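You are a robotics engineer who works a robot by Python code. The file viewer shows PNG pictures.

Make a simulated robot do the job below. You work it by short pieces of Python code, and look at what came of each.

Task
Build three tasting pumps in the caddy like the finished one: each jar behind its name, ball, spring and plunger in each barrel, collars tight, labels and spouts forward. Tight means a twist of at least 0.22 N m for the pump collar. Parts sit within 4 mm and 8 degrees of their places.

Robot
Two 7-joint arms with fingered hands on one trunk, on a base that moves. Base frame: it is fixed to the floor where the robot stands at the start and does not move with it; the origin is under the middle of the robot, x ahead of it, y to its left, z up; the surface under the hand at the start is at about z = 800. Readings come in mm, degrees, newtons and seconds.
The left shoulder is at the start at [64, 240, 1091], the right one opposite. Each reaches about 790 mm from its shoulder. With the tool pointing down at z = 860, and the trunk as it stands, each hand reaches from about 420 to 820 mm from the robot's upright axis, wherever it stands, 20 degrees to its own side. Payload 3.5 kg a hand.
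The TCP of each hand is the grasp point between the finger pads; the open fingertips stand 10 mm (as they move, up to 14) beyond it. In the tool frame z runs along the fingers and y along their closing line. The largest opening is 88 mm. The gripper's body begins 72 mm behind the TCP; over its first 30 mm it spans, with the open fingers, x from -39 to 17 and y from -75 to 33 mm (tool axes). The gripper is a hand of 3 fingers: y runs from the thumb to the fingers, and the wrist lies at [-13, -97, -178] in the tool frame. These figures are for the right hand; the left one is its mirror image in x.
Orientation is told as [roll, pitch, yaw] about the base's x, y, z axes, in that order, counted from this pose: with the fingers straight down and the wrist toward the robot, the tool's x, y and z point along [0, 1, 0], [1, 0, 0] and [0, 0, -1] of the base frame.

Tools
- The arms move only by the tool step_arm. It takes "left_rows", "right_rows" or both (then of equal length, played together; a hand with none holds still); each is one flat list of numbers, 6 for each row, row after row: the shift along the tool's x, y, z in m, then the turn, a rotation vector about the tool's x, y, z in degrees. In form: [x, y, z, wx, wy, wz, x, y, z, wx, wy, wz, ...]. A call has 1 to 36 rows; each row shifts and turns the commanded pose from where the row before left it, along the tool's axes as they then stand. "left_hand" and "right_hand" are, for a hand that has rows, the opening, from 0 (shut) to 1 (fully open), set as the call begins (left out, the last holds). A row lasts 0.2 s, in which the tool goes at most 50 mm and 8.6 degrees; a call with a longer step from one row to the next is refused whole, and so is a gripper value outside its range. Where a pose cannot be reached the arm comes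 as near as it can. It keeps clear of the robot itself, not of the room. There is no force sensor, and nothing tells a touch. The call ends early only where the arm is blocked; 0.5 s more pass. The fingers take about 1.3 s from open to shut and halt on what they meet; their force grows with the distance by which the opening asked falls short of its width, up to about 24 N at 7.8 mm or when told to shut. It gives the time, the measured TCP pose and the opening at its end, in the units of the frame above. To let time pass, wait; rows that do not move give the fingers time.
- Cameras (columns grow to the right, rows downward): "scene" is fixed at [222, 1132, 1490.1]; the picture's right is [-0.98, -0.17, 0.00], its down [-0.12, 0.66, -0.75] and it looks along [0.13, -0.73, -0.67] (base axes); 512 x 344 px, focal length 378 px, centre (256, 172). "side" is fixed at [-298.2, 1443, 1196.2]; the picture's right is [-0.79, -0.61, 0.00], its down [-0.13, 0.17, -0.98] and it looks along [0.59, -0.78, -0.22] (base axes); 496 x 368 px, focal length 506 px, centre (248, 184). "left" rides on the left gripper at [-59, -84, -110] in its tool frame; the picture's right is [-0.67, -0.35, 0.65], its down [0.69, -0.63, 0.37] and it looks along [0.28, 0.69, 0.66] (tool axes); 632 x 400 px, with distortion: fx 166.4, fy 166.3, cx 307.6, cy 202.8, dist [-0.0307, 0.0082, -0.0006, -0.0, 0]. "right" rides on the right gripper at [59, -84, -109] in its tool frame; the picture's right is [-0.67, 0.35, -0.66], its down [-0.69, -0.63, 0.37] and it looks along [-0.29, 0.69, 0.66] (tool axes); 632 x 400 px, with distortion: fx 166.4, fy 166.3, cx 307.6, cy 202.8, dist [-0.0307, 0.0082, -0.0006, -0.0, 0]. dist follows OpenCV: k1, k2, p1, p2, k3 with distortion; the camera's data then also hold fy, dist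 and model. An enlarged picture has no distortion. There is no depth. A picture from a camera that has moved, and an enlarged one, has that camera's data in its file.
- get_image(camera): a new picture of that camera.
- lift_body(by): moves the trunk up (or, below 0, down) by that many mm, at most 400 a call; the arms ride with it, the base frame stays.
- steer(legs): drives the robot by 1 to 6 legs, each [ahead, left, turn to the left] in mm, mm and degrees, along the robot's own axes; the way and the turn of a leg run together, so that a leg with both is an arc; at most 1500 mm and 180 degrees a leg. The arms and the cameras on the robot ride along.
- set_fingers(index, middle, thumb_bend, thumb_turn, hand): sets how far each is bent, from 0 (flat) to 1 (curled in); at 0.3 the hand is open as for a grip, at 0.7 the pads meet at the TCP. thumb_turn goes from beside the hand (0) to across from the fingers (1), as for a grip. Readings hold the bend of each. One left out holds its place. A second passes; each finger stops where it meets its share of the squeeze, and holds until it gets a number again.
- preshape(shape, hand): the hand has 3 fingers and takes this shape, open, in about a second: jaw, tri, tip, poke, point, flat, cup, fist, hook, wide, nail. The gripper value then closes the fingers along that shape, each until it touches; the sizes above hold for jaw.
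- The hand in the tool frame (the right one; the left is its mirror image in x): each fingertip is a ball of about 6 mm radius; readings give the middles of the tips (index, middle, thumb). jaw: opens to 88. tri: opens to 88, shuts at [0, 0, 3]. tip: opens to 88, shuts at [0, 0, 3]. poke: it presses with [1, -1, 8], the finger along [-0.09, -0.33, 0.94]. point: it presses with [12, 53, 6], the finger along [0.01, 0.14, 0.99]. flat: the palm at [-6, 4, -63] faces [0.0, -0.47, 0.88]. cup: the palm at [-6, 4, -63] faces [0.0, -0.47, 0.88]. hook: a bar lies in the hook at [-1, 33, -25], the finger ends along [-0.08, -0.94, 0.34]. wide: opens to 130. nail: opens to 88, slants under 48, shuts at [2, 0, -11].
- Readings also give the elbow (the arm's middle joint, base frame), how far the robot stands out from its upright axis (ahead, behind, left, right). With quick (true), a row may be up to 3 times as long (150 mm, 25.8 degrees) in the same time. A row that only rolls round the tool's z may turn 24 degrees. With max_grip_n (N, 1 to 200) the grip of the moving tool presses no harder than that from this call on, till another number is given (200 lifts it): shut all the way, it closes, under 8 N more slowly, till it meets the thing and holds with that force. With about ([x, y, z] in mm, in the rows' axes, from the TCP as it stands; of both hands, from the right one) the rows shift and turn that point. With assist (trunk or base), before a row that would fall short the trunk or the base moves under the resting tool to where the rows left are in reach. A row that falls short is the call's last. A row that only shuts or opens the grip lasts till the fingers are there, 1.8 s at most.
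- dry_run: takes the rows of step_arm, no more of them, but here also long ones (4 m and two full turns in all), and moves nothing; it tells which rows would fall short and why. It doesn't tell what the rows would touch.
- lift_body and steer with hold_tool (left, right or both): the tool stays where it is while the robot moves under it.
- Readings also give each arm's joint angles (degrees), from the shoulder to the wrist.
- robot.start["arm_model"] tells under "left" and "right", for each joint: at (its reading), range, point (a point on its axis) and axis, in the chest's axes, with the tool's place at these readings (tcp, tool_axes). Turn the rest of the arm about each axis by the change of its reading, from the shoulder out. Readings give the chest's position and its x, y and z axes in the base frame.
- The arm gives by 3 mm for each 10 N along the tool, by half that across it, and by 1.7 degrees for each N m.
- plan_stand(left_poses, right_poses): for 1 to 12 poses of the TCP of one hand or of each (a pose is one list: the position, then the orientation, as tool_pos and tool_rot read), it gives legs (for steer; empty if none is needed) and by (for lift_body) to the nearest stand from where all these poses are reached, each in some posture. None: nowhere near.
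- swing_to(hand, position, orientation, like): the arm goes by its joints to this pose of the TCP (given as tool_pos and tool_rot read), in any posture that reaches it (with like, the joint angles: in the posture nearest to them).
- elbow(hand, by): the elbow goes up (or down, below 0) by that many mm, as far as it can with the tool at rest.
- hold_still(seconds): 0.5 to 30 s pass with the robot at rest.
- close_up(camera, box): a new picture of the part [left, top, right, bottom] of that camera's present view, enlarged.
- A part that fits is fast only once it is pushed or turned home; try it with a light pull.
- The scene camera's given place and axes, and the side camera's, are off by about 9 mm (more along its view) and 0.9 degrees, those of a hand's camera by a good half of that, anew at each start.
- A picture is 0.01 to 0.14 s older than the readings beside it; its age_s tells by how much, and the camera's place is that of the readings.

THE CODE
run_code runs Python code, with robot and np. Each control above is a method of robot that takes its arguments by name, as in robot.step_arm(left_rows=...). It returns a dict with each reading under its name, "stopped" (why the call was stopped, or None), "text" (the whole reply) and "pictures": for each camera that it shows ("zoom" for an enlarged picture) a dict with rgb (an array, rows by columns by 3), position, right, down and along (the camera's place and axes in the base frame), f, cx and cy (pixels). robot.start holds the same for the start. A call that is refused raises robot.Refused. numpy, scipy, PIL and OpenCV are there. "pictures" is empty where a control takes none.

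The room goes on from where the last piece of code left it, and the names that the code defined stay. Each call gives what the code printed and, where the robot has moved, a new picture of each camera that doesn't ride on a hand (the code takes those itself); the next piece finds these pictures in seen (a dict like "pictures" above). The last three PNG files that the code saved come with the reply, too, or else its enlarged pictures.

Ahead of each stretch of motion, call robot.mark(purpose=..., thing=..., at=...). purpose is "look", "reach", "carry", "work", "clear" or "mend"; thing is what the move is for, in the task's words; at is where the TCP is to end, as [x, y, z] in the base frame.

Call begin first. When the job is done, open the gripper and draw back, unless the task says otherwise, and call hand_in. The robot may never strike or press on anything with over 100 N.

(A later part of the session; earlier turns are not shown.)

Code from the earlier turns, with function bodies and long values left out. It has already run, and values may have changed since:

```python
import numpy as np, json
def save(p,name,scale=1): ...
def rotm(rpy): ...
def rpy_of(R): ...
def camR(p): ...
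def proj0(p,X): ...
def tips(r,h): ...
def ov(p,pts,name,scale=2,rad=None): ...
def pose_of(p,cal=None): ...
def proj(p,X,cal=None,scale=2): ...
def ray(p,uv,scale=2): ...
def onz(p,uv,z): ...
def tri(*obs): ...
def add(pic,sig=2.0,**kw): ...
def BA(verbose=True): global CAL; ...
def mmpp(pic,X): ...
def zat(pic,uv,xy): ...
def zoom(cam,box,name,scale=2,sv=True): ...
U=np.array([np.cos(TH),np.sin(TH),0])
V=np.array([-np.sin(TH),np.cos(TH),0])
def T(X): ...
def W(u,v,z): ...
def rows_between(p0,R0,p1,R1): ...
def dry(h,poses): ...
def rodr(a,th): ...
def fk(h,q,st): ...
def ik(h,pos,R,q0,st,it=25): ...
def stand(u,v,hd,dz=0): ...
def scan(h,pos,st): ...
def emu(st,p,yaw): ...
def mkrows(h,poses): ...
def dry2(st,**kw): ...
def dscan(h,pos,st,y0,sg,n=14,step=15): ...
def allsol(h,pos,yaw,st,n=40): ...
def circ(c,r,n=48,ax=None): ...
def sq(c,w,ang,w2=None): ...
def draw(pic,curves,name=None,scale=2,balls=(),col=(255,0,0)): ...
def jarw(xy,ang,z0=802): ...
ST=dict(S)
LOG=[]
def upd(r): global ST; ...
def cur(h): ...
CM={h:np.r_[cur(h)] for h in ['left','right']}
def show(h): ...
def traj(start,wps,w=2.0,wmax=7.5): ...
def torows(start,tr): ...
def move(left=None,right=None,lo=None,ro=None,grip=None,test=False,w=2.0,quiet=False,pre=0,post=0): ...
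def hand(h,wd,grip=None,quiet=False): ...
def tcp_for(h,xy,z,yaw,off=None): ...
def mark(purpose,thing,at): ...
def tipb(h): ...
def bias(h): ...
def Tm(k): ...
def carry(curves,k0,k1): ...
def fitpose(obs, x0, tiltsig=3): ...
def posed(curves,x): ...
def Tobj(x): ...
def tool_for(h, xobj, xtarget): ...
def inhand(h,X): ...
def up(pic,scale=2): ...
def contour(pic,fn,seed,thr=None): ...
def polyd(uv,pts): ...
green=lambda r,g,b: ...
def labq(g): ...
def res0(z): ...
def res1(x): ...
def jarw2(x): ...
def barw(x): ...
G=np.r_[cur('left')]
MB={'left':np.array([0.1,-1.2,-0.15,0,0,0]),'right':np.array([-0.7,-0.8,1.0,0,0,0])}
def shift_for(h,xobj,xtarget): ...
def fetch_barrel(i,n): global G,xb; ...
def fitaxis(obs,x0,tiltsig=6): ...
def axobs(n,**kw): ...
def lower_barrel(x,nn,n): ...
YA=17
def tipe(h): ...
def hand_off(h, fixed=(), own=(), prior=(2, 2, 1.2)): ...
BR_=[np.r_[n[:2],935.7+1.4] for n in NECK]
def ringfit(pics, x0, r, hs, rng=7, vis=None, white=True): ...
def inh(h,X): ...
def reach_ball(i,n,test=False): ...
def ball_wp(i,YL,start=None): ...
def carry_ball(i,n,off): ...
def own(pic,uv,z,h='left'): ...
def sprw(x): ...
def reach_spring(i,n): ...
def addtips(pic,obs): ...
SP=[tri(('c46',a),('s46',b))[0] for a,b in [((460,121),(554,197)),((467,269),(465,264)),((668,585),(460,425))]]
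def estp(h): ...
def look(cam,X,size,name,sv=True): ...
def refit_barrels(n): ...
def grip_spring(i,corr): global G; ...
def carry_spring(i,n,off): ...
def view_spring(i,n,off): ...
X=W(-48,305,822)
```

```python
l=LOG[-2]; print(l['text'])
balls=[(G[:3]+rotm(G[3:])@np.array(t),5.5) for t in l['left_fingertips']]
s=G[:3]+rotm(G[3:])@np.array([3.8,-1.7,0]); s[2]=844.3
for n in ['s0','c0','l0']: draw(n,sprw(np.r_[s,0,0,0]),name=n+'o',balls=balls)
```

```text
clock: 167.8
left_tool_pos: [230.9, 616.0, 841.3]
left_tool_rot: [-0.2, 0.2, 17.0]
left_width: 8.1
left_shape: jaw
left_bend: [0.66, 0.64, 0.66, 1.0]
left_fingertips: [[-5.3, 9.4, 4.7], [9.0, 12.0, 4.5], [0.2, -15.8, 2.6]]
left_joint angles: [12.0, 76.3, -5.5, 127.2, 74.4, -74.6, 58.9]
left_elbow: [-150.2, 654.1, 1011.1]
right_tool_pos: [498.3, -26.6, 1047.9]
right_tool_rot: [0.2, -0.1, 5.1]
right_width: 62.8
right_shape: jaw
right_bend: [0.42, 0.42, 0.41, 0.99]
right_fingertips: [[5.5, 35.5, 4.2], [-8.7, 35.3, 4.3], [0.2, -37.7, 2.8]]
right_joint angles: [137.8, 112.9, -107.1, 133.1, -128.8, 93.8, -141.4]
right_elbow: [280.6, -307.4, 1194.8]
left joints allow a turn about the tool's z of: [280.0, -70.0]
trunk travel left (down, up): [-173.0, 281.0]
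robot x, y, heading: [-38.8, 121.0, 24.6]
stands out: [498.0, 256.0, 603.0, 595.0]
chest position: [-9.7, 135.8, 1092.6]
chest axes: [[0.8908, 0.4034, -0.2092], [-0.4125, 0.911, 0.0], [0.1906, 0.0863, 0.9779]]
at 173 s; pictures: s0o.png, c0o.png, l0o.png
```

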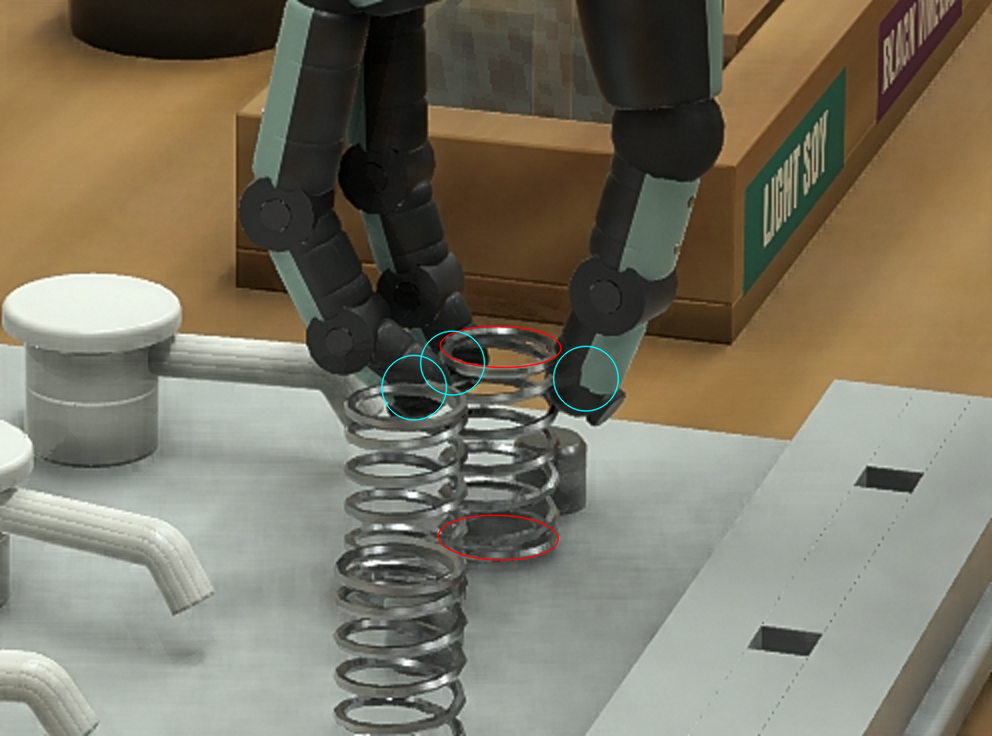

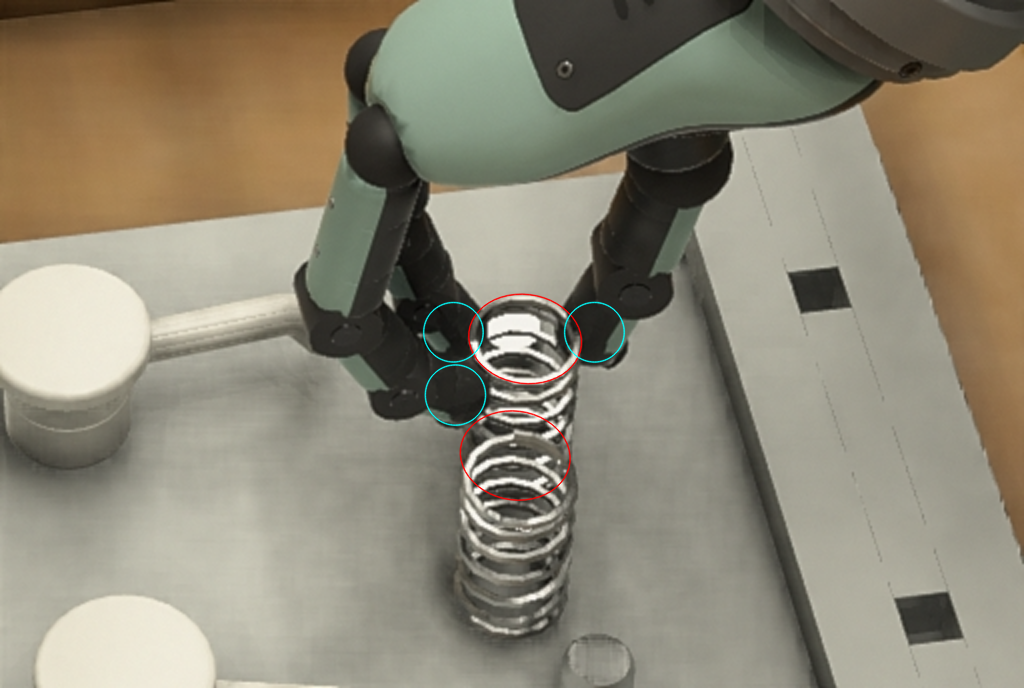

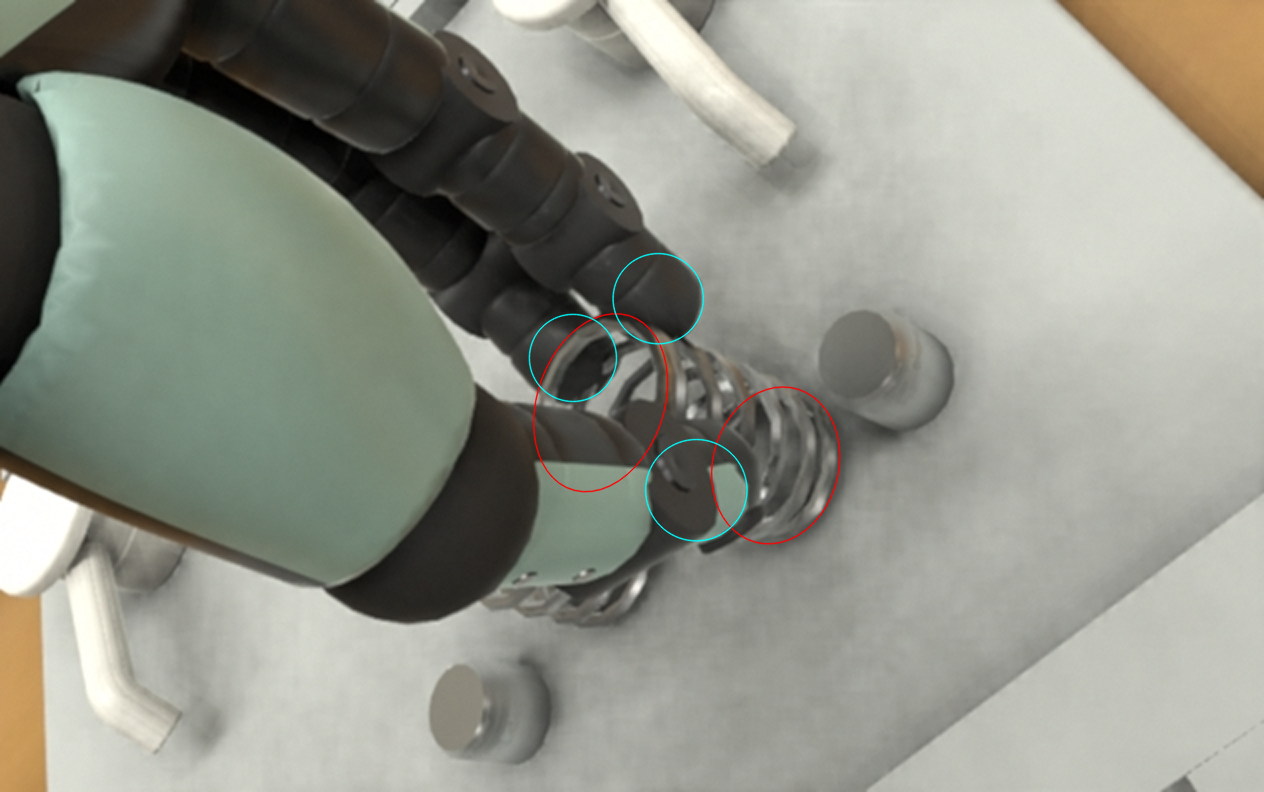

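```python
A,e=tri(('c2',(610,350)),('s2',(598,402))); B,e2=tri(('c2',(435,325)),('s2',(438,358)))
print(T(A),e,T(B),e2,np.linalg.norm(A-B))
pg0,e=tri(('c2',(457,225)),('s2',(521,315))); print('peg0',T(pg0),e)
print('peg1',T(onz('c2',(546,557),pg0[2])),'peg2',T(onz('s2',(252,645),pg0[2])))
s1,e=tri(('c2',(452,397)),('s2',(353,285))); print('s1',T(s1),e,T(SP[1]))
s2,e=tri(('c1',(603,511)),('s2',(372,444))); print('s2',T(s2),e,T(SP[2]))
ax=(B-A)/np.linalg.norm(B-A); print(np.degrees(np.arctan2(ax[1],ax[0])))
cv=[circ(A,10.25,ax=ax),circ(B,10.25,ax=ax),circ(pg0,5),circ(pg0-[0,0,12],6.3)]+sprw(np.r_[SP[1],0,0,0])+sprw(np.r_[SP[2],0,0,0])
draw('c2',cv,'c2o'); draw('s2',cv,'s2o')
```

```text
[-66.5 306.2 818.6] [0.1, 0.1] [-35.5 296.1 818.8] [0.1, 0.1] 32.65462907700439
peg0 [-44.3 274.6 820.1] [0.1, 0.1]
peg1 [-44.3 349.6 820.1] peg2 [-43.4 424.2 820.1]
s1 [-30.3 330.1 843.4] [0.0, 0.0] [-33.5 326.9 843.1]
s2 [-53.4 395.4 843. ] [0.1, 0.1] [-53.5 395.9 843.5]
-1.1268094850863442
at 173 s; pictures: c2o.png, s2o.png
```

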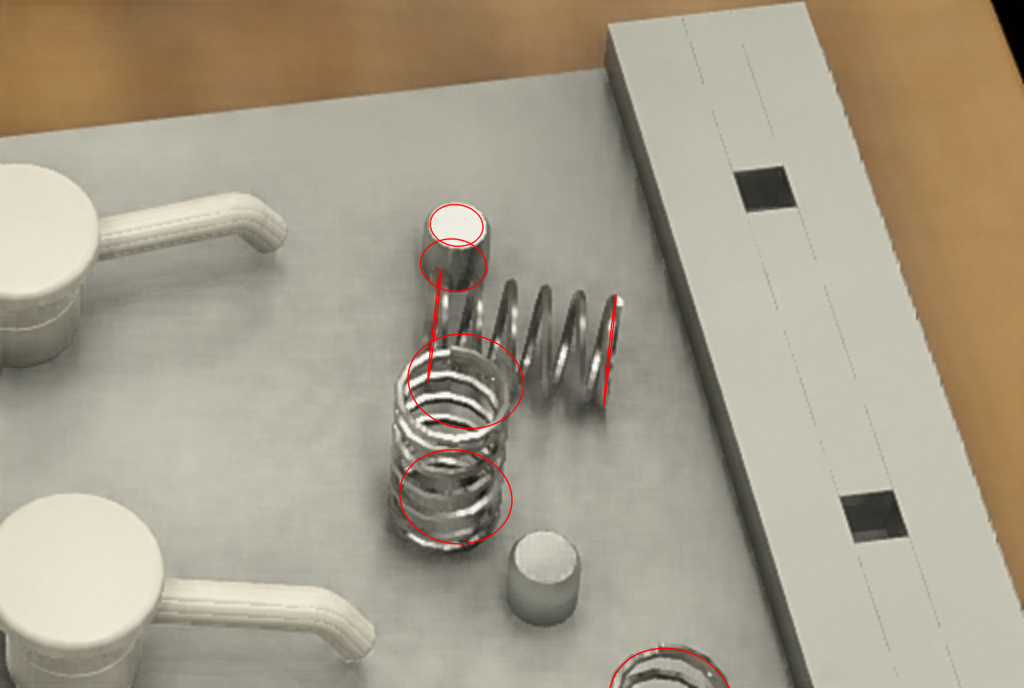

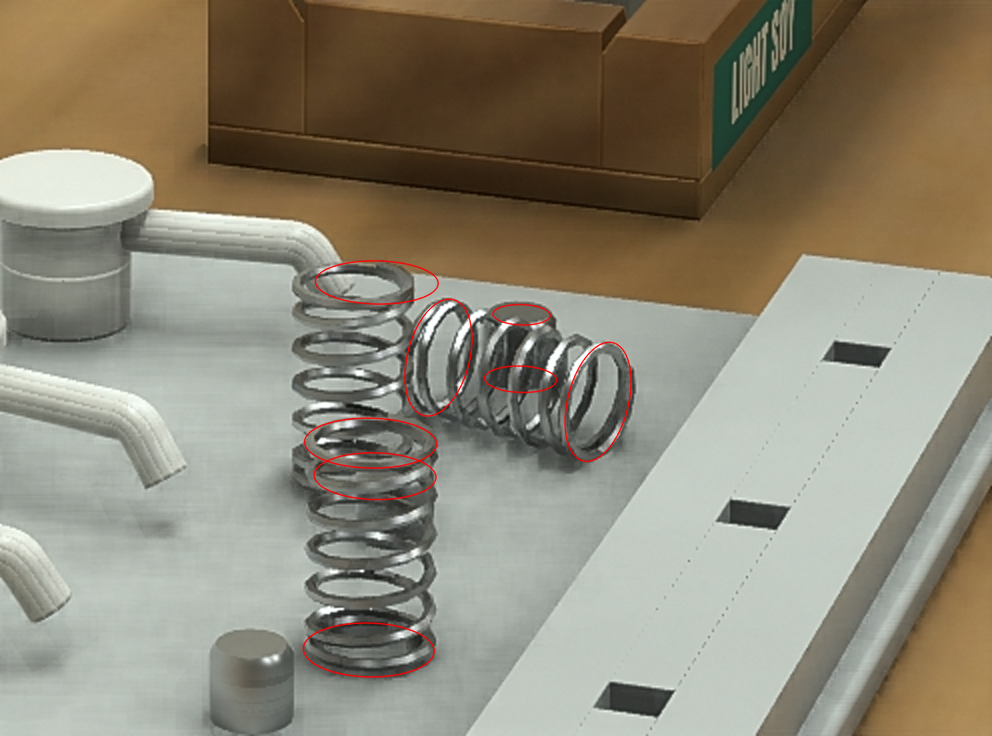

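```python
SP[1]=s1.copy(); SP[2]=s2.copy(); LA,LB=A.copy(),B.copy()
def reach_spring(i,n):
    s=SP[i].copy(); s[2]=843.5; p=CM['left'][:3].copy(); a=CM['left'][3:].copy()
    g=tcp_for('left',s,835.5,YA,[1.5,0.3,0])-MB['left'][:3]; mark('reach','spring',g)
    wp=[] if p[2]>975 else [(p+[0,0,22]+10*V,a,14)]
    if T(p)[1]<100: wp+=[(W(0,170,990),YA,42)]
    wp+=[(g+[0,0,115]-35*V+15*U,YA,36),(g+[0,0,50],YA,30),(g+[0,0,22],YA,16),(g,YA,8)]
    move(left=wp,lo=30,post=1)
    look('scene',s,70,'c'+n,sv=False); look('side',s,70,'s'+n,sv=False); look('left',s,90,'l'+n,sv=False)
    for c in 'csl': draw(c+n,[circ(s,10.25)],balls=tipe('left'))
    print(inh('left',s).round(1), ST['left_bend'])
reach_spring(1,'r1')
```

```text
left t 178.4 stop None pos [229.3 651.9 835.5] T [-30.1 327.5 835.5] rot [-0.3  0.2 17. ] err [ 1.5 -1.6 -0.3 -0.3  0.2  0. ] w 29.4 tips [[-5.1, 21.3, 4.2], [9.3, 20.7, 3.6], [0.3, -20.8, 1.8]] q [ 10.  82.  -7. 121.  76. -64.  51.] elb [-157.  659. 1039.]
[ 1.8 -0.8 -8.7] [0.56, 0.56, 0.56, 1.0]
at 178 s; pictures: scene, side, cr1.png, sr1.png, lr1.png
```

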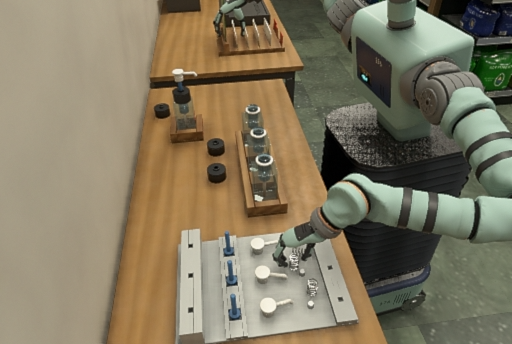

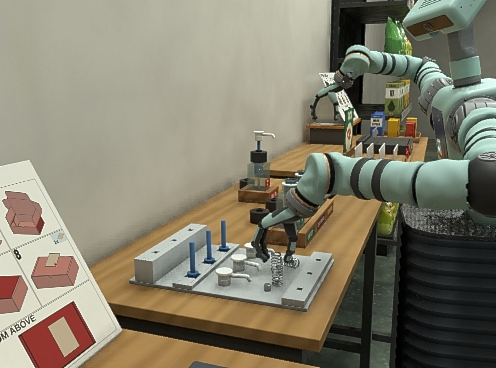

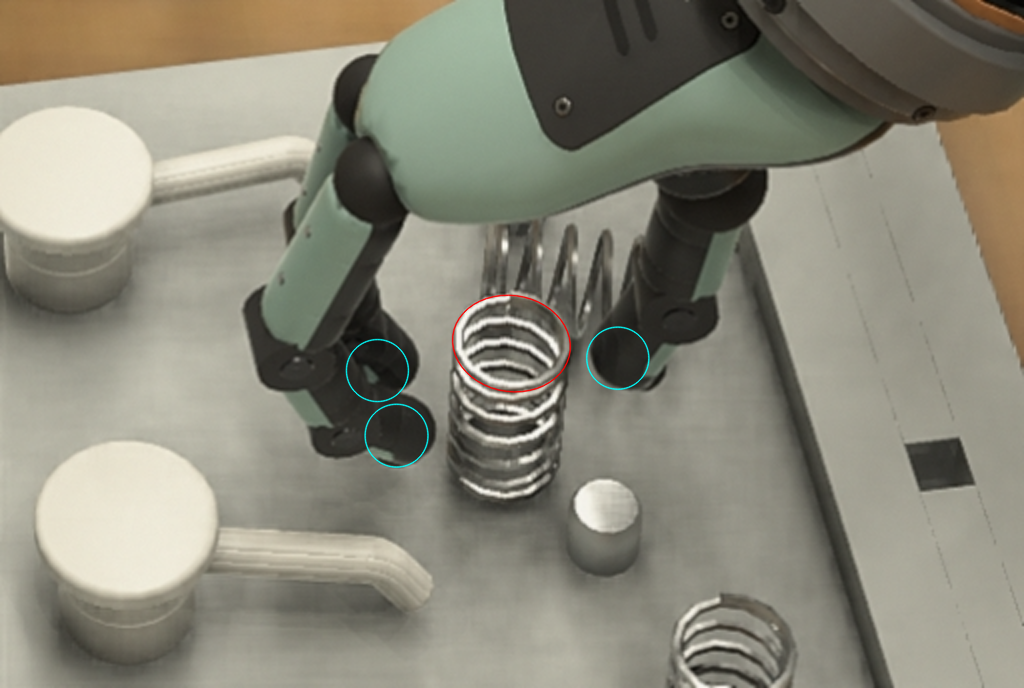

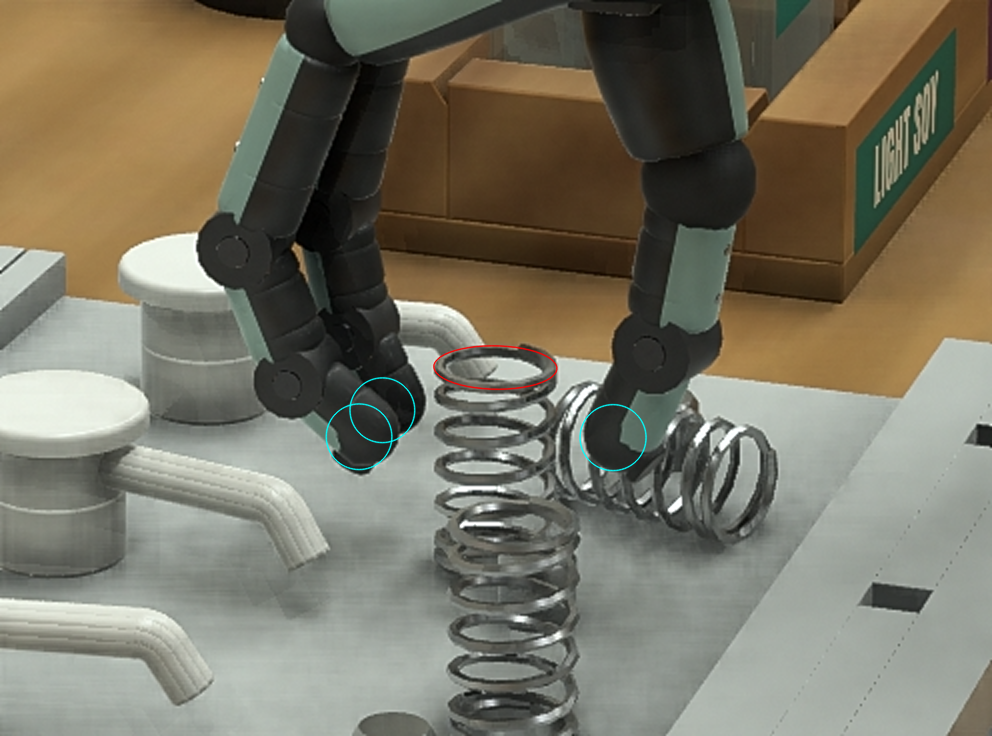

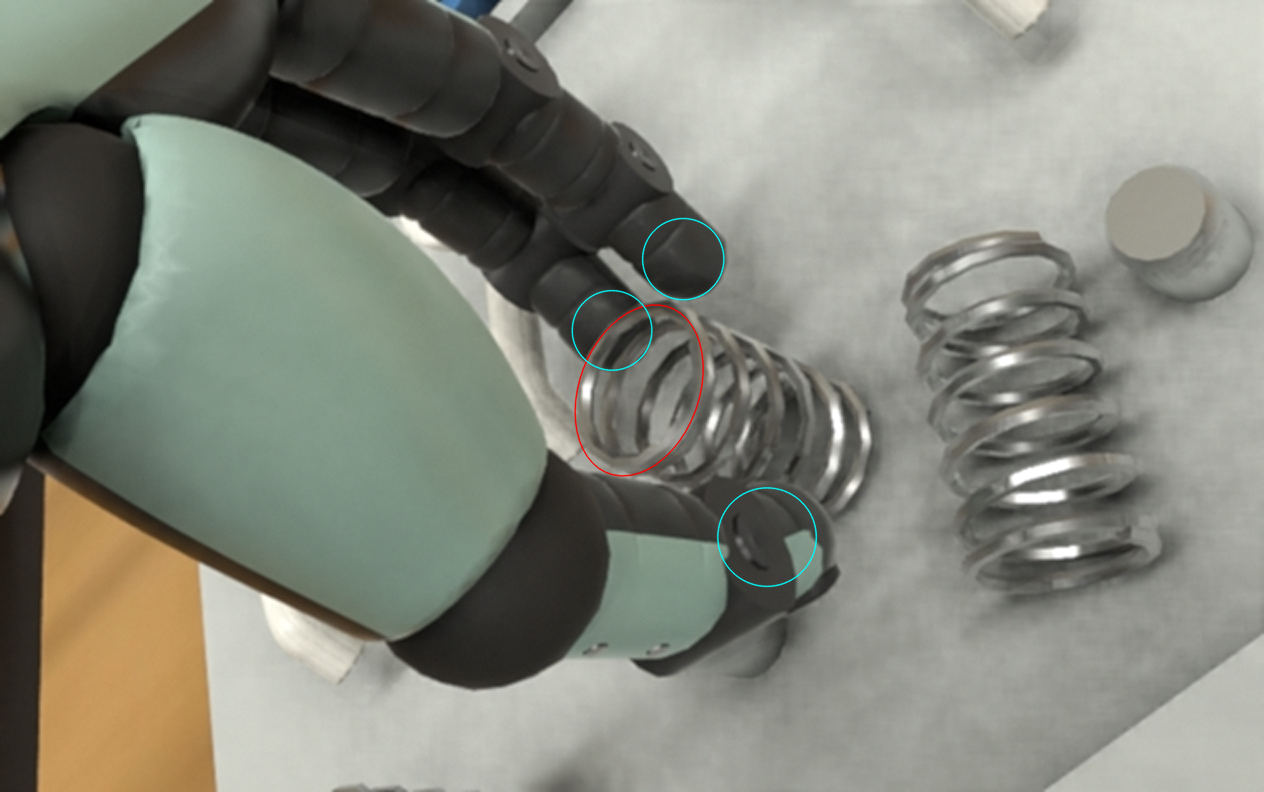

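```python
hand('left',13,grip=10); print(ST['left_bend'])
G=estp('left'); s=SP[1].copy()
look('scene',s,70,'cg',sv=False); look('side',s,70,'sg',sv=False); look('left',s,90,'lg',sv=False)
for c in 'csl': draw(c+'g',sprw(np.r_[s,0,0,0]),balls=tipe('left'))
```

```text
left t 179.3 stop None pos [229.3 651.9 835.5] T [-30.1 327.5 835.5] rot [-0.3  0.2 17. ] err [ 1.5 -1.6 -0.3 -0.3  0.2  0. ] w 16.2 tips [[-5.1, 11.7, 3.5], [9.2, 13.7, 3.1], [-0.2, -13.1, 2.7]] q [ 10.  82.  -7. 121.  76. -64.  51.] elb [-157.  659. 1039.]
[0.65, 0.63, 0.63, 1.0]
at 179 s; pictures: scene, side, cg.png, sg.png, lg.png
```

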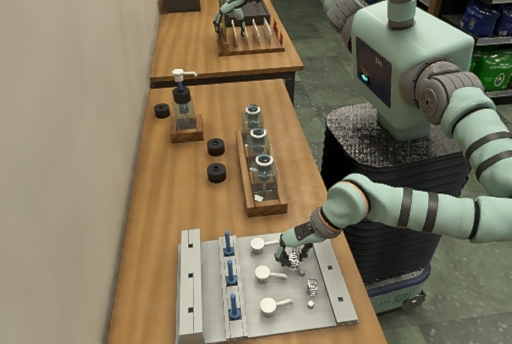

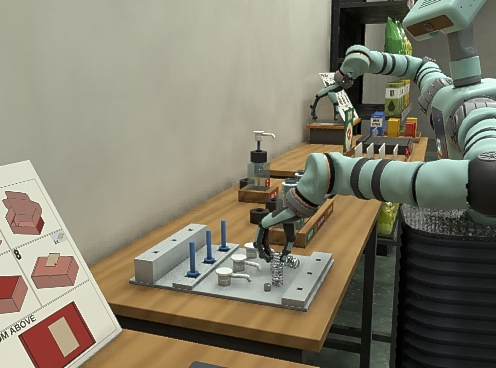

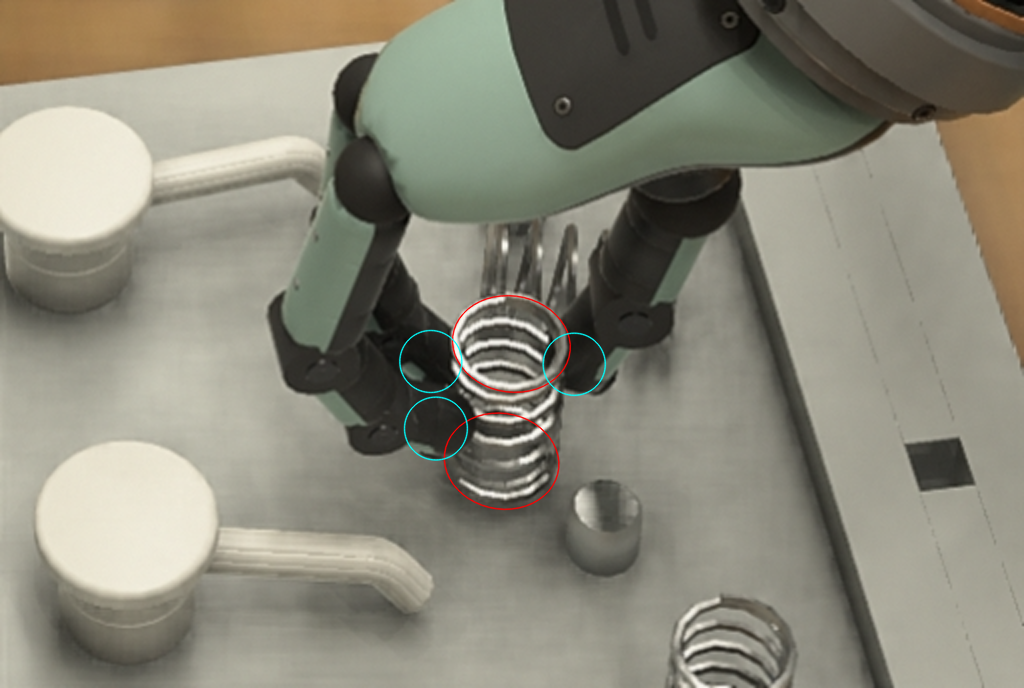

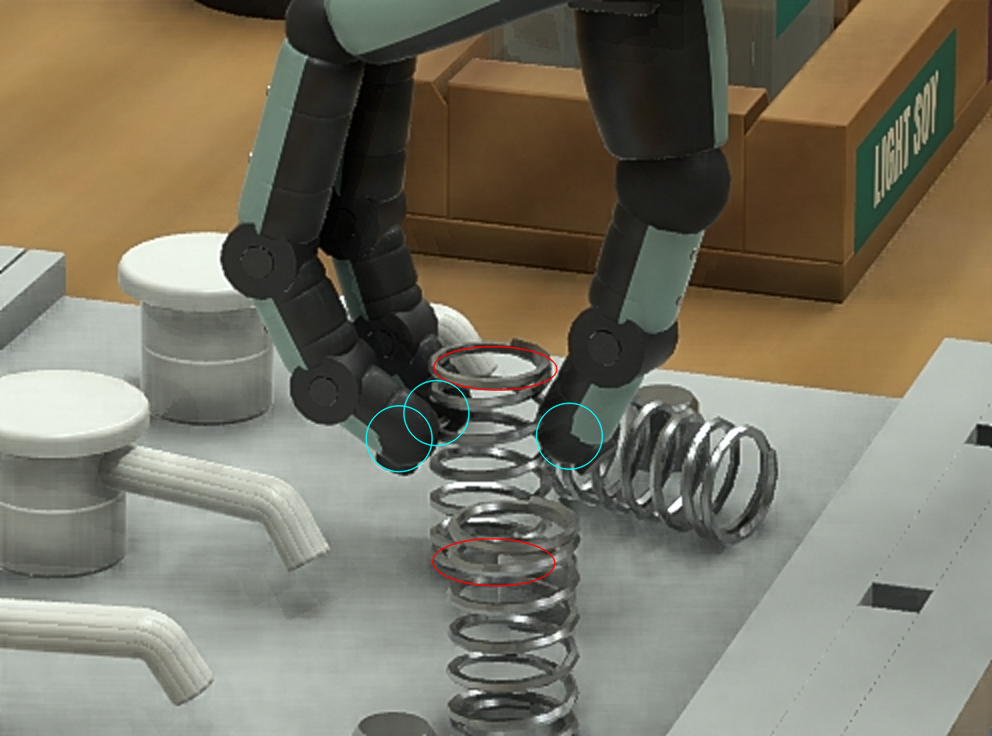

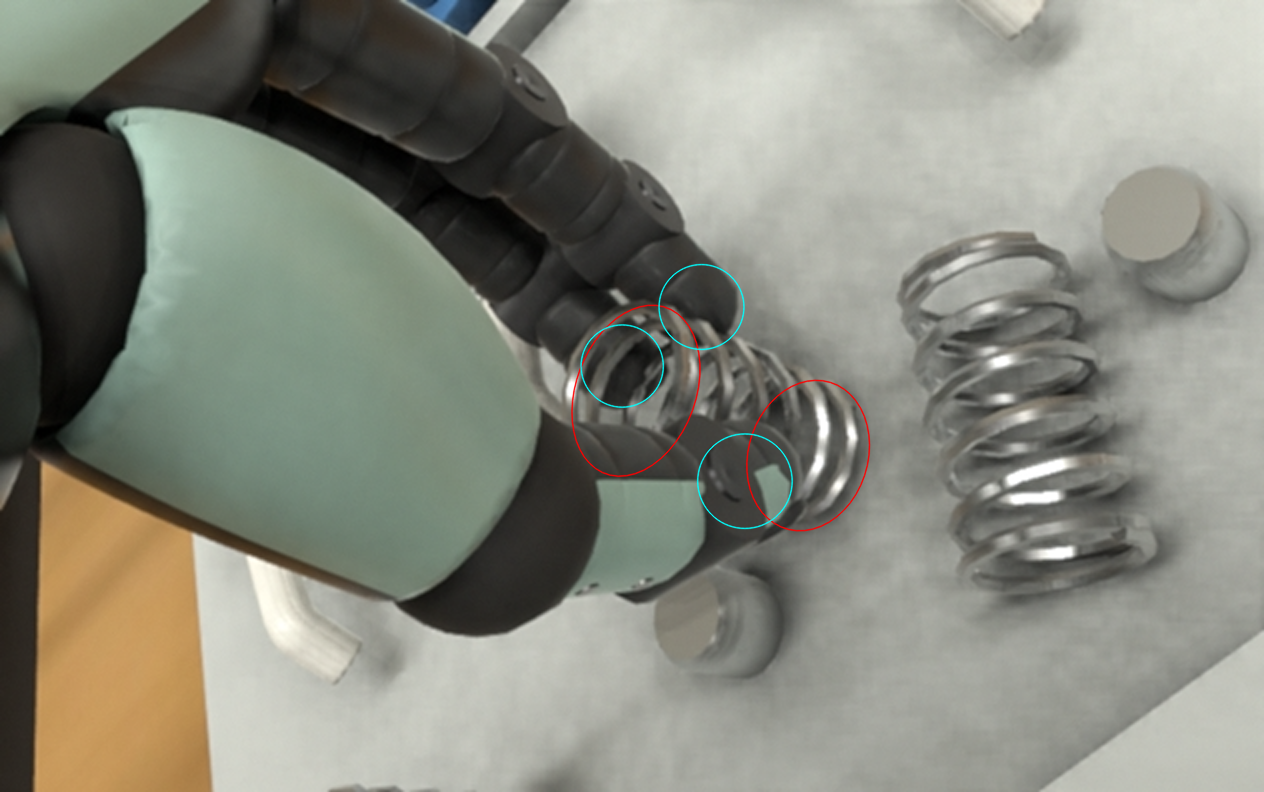

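```python
b=BR_[0]; mark('carry','spring',[b[0],b[1],961])
p=CM['left'][:3].copy()
move(left=[(p+[0,0,10],YA,6),(p+[0,0,32],YA,11)],w=1.5); print(ST['left_bend'])
s=SP[1]+[0,0,32]
look('side',s-[0,0,15],70,'sg2',sv=False); look('left',s,90,'lg2',sv=False)
for c in 'sl': draw(c+'g2',sprw(np.r_[s,0,0,0]),balls=tipe('left'))
```

```text
left t 181.0 stop None pos [229.2 652.7 868.3] T [-29.9 328.3 868.3] rot [-0.3  0.2 17. ] err [ 1.4 -0.8  0.5 -0.3  0.2  0. ] w 14.5 tips [[-5.1, 11.7, 3.5], [9.2, 13.7, 3.1], [-0.2, -13.1, 2.7]] q [ 11.  86.  -3. 122.  82. -66.  52.] elb [-153.  661. 1064.]
[0.65, 0.64, 0.64, 1.0]
at 181 s; pictures: scene, side, sg2.png, lg2.png
```

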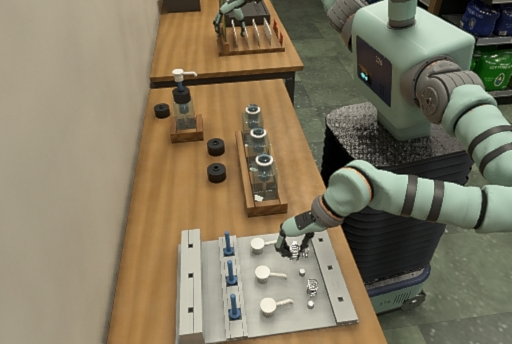

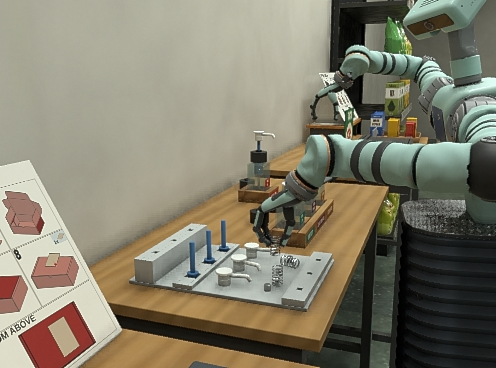

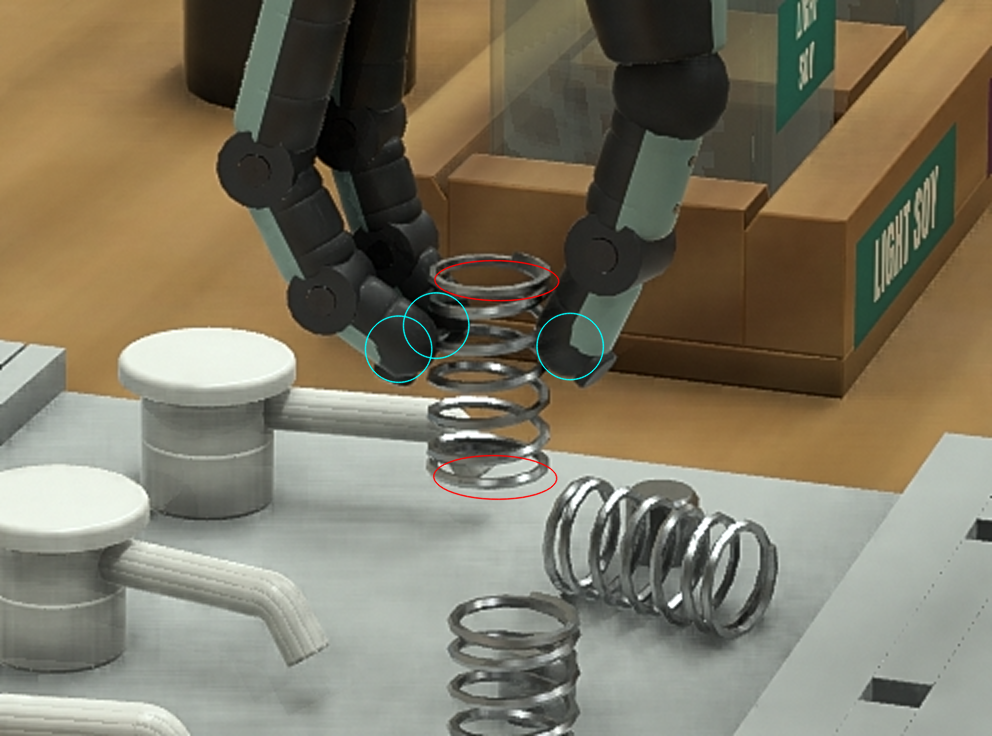

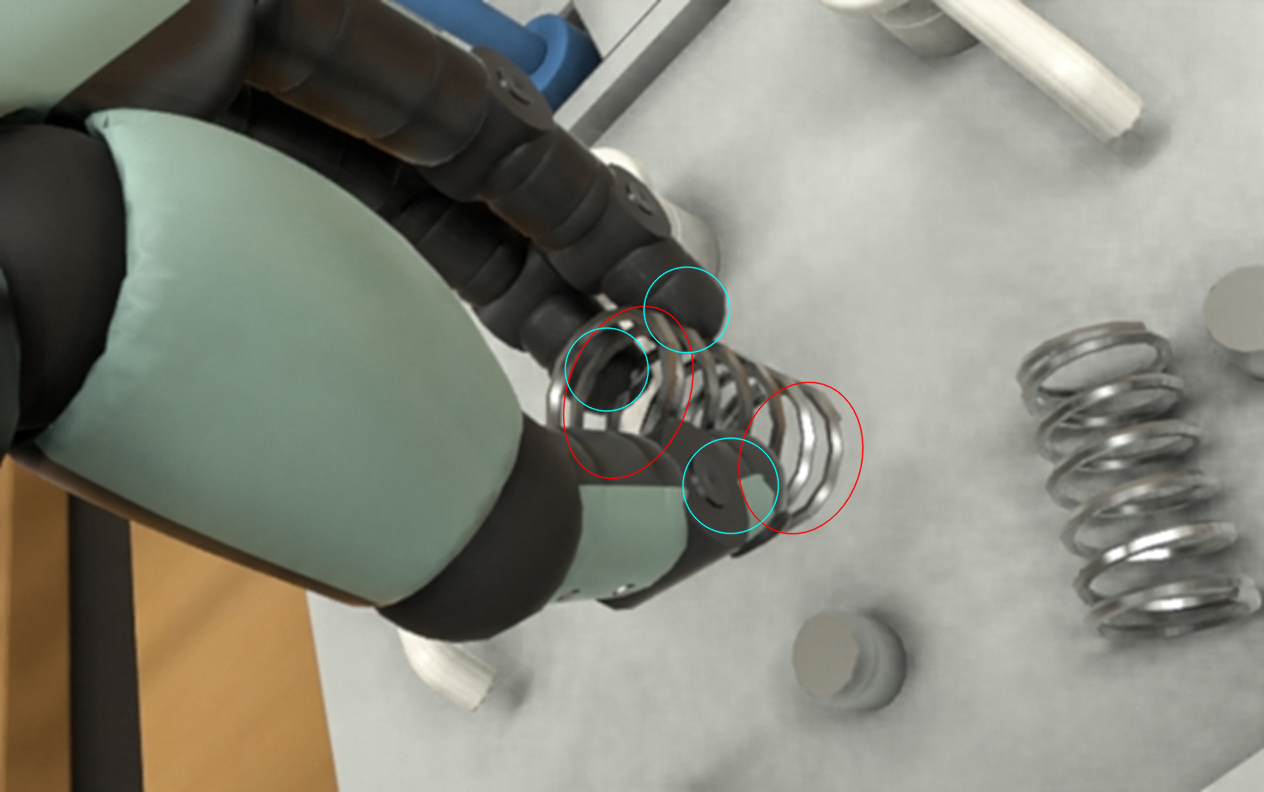

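```python
def carry_spring(i,n,off):
    p=CM['left'][:3].copy(); b=BR_[i].copy()
    g=tcp_for('left',b,978,YA,[off[0],off[1],0])-MB['left'][:3]
    wp=[(p+[0,0,20],YA,16),(W(T(p)[0]+15,T(p)[1]-50,955),YA,32),(W(0,180,996),YA,36)]
    if i<2: wp+=[(g+[0,0,17]+30*V,YA,40)]
    wp+=[(g+[0,0,10],YA,18),(g,YA,7)]
    move(left=wp,post=1)
    view_spring(i,n,off)
def view_spring(i,n,off):
    k=estp('left'); s=k[:3]+rotm(k[3:])@np.array([off[0],off[1],-9.0])
    X=s-[0,0,28]
    look('scene',X,90,'c'+n,sv=False); look('side',X,90,'s'+n,sv=False); look('left',X,100,'l'+n,sv=False)
    for c in 'csl': draw(c+n,posed([circ([0,0,0],10.25),circ([0,0,-33],10.25)],np.r_[s,0,0,0])+barw(np.r_[BR_[i],0,0,0])[:3])
    print(T(s)); return s
carry_spring(0,'q1',[2.3,0.5])
```

```text
left t 186.1 stop None pos [385.5 234.3 978.4] T [  -1.6 -117.5  978.4] rot [-0.2  0.2 17. ] err [ 1.2 -2.2  0.1 -0.2  0.2  0. ] w 13.9 tips [[-5.5, 10.9, 3.4], [9.2, 13.7, 3.1], [-0.2, -13.1, 2.7]] q [ 103.   27.  -66.  112.  103. -125.  139.] elb [ 223.  498. 1126.]
[  -1.1 -114.5  987.2]
at 186 s; pictures: scene, side, cq1.png, sq1.png, lq1.png
```

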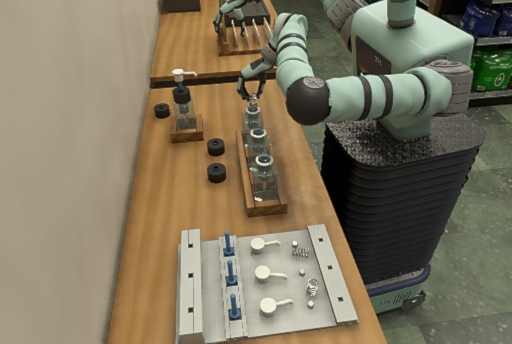

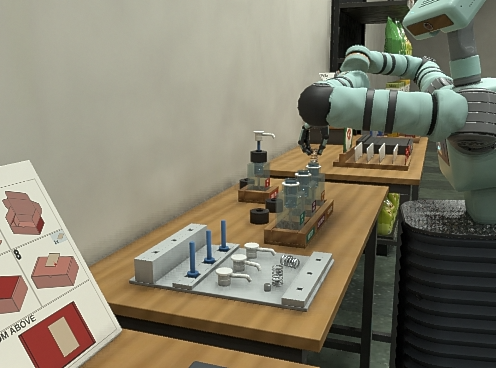

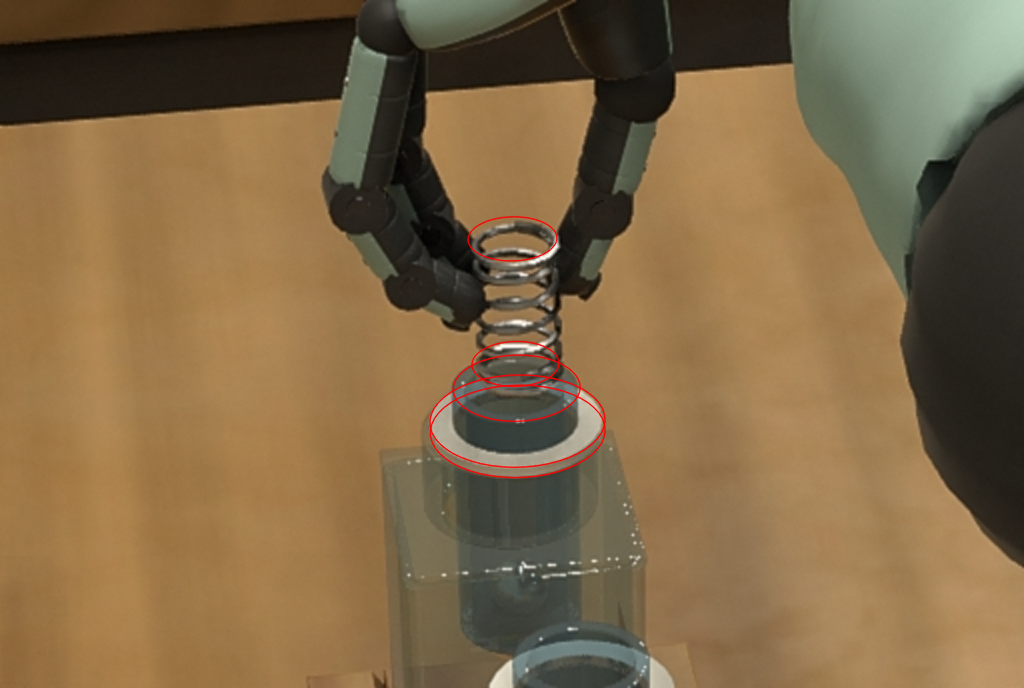

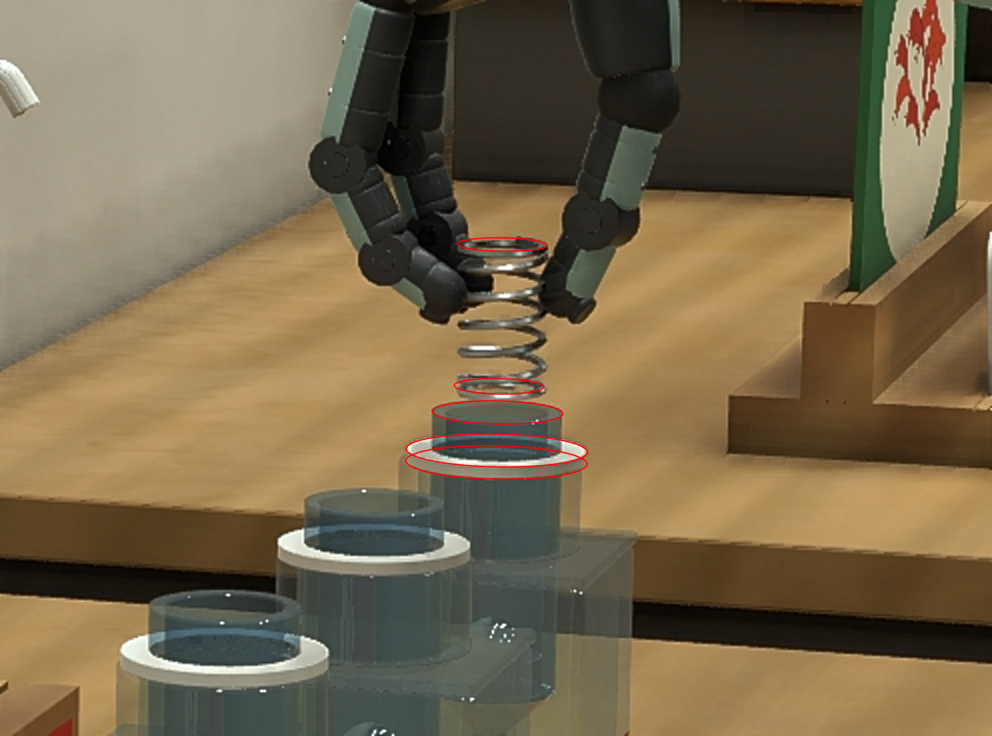

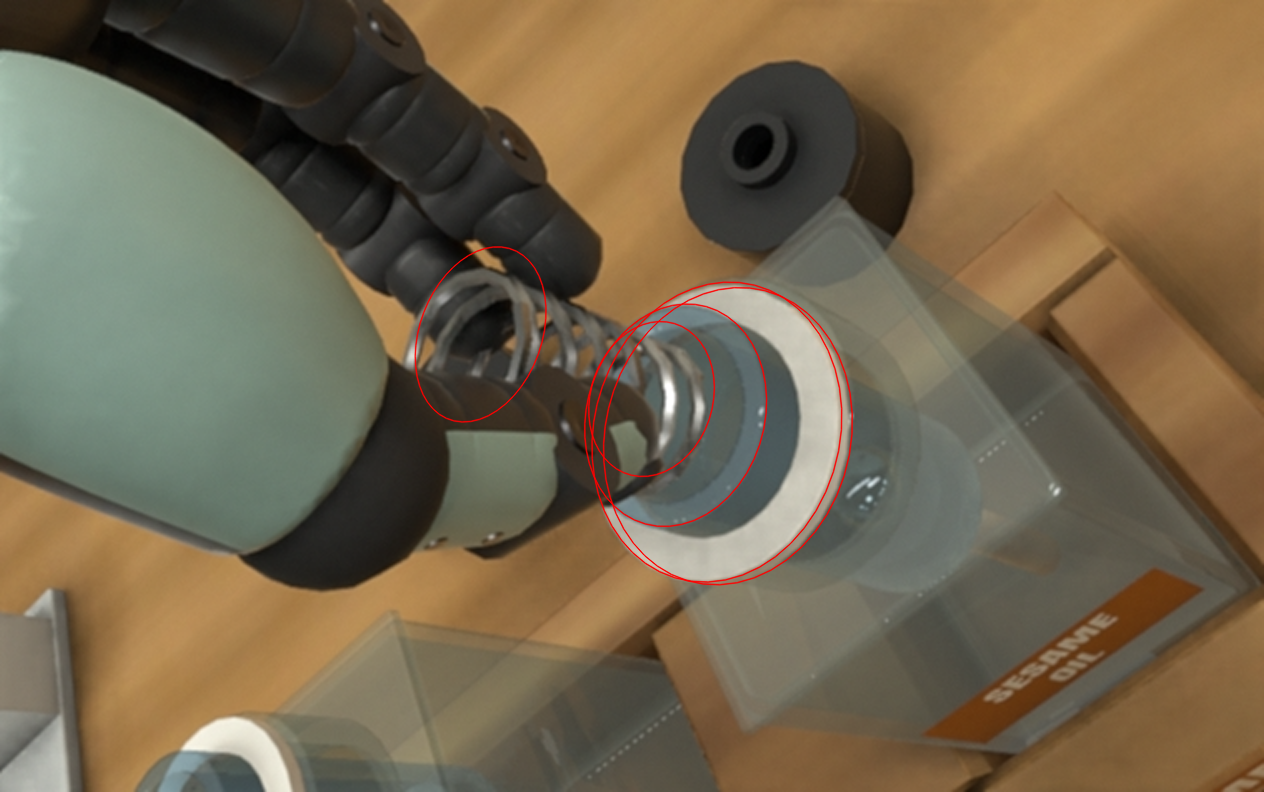

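```python
s0=np.r_[W(-1,-113,987),0,0]
x=fitaxis(axobs('q1',a=(0,[(516,243),(503,246),(475,357)]),b=(-32.7,[(519,370),(502,389),(641,411)])),s0)
bot=posed([np.array([[0,0,-33.7]])],x)[0][0]; print(T(bot),T(BR_[0]))
for c in 'csl': draw(c+'q1',posed([circ([0,0,0],10.25),circ([0,0,-32.7],10.25)],x)+barw(np.r_[BR_[0],0,0,0])[2:3])
```

```text
axis [  -2.5 -112.5  986.7] [ 0.4 -1.1] res 1.4
[  -1.8 -112.5  953. ] [  -1.2 -113.6  938. ]
at 186 s; pictures: cq1.png, sq1.png, lq1.png
```

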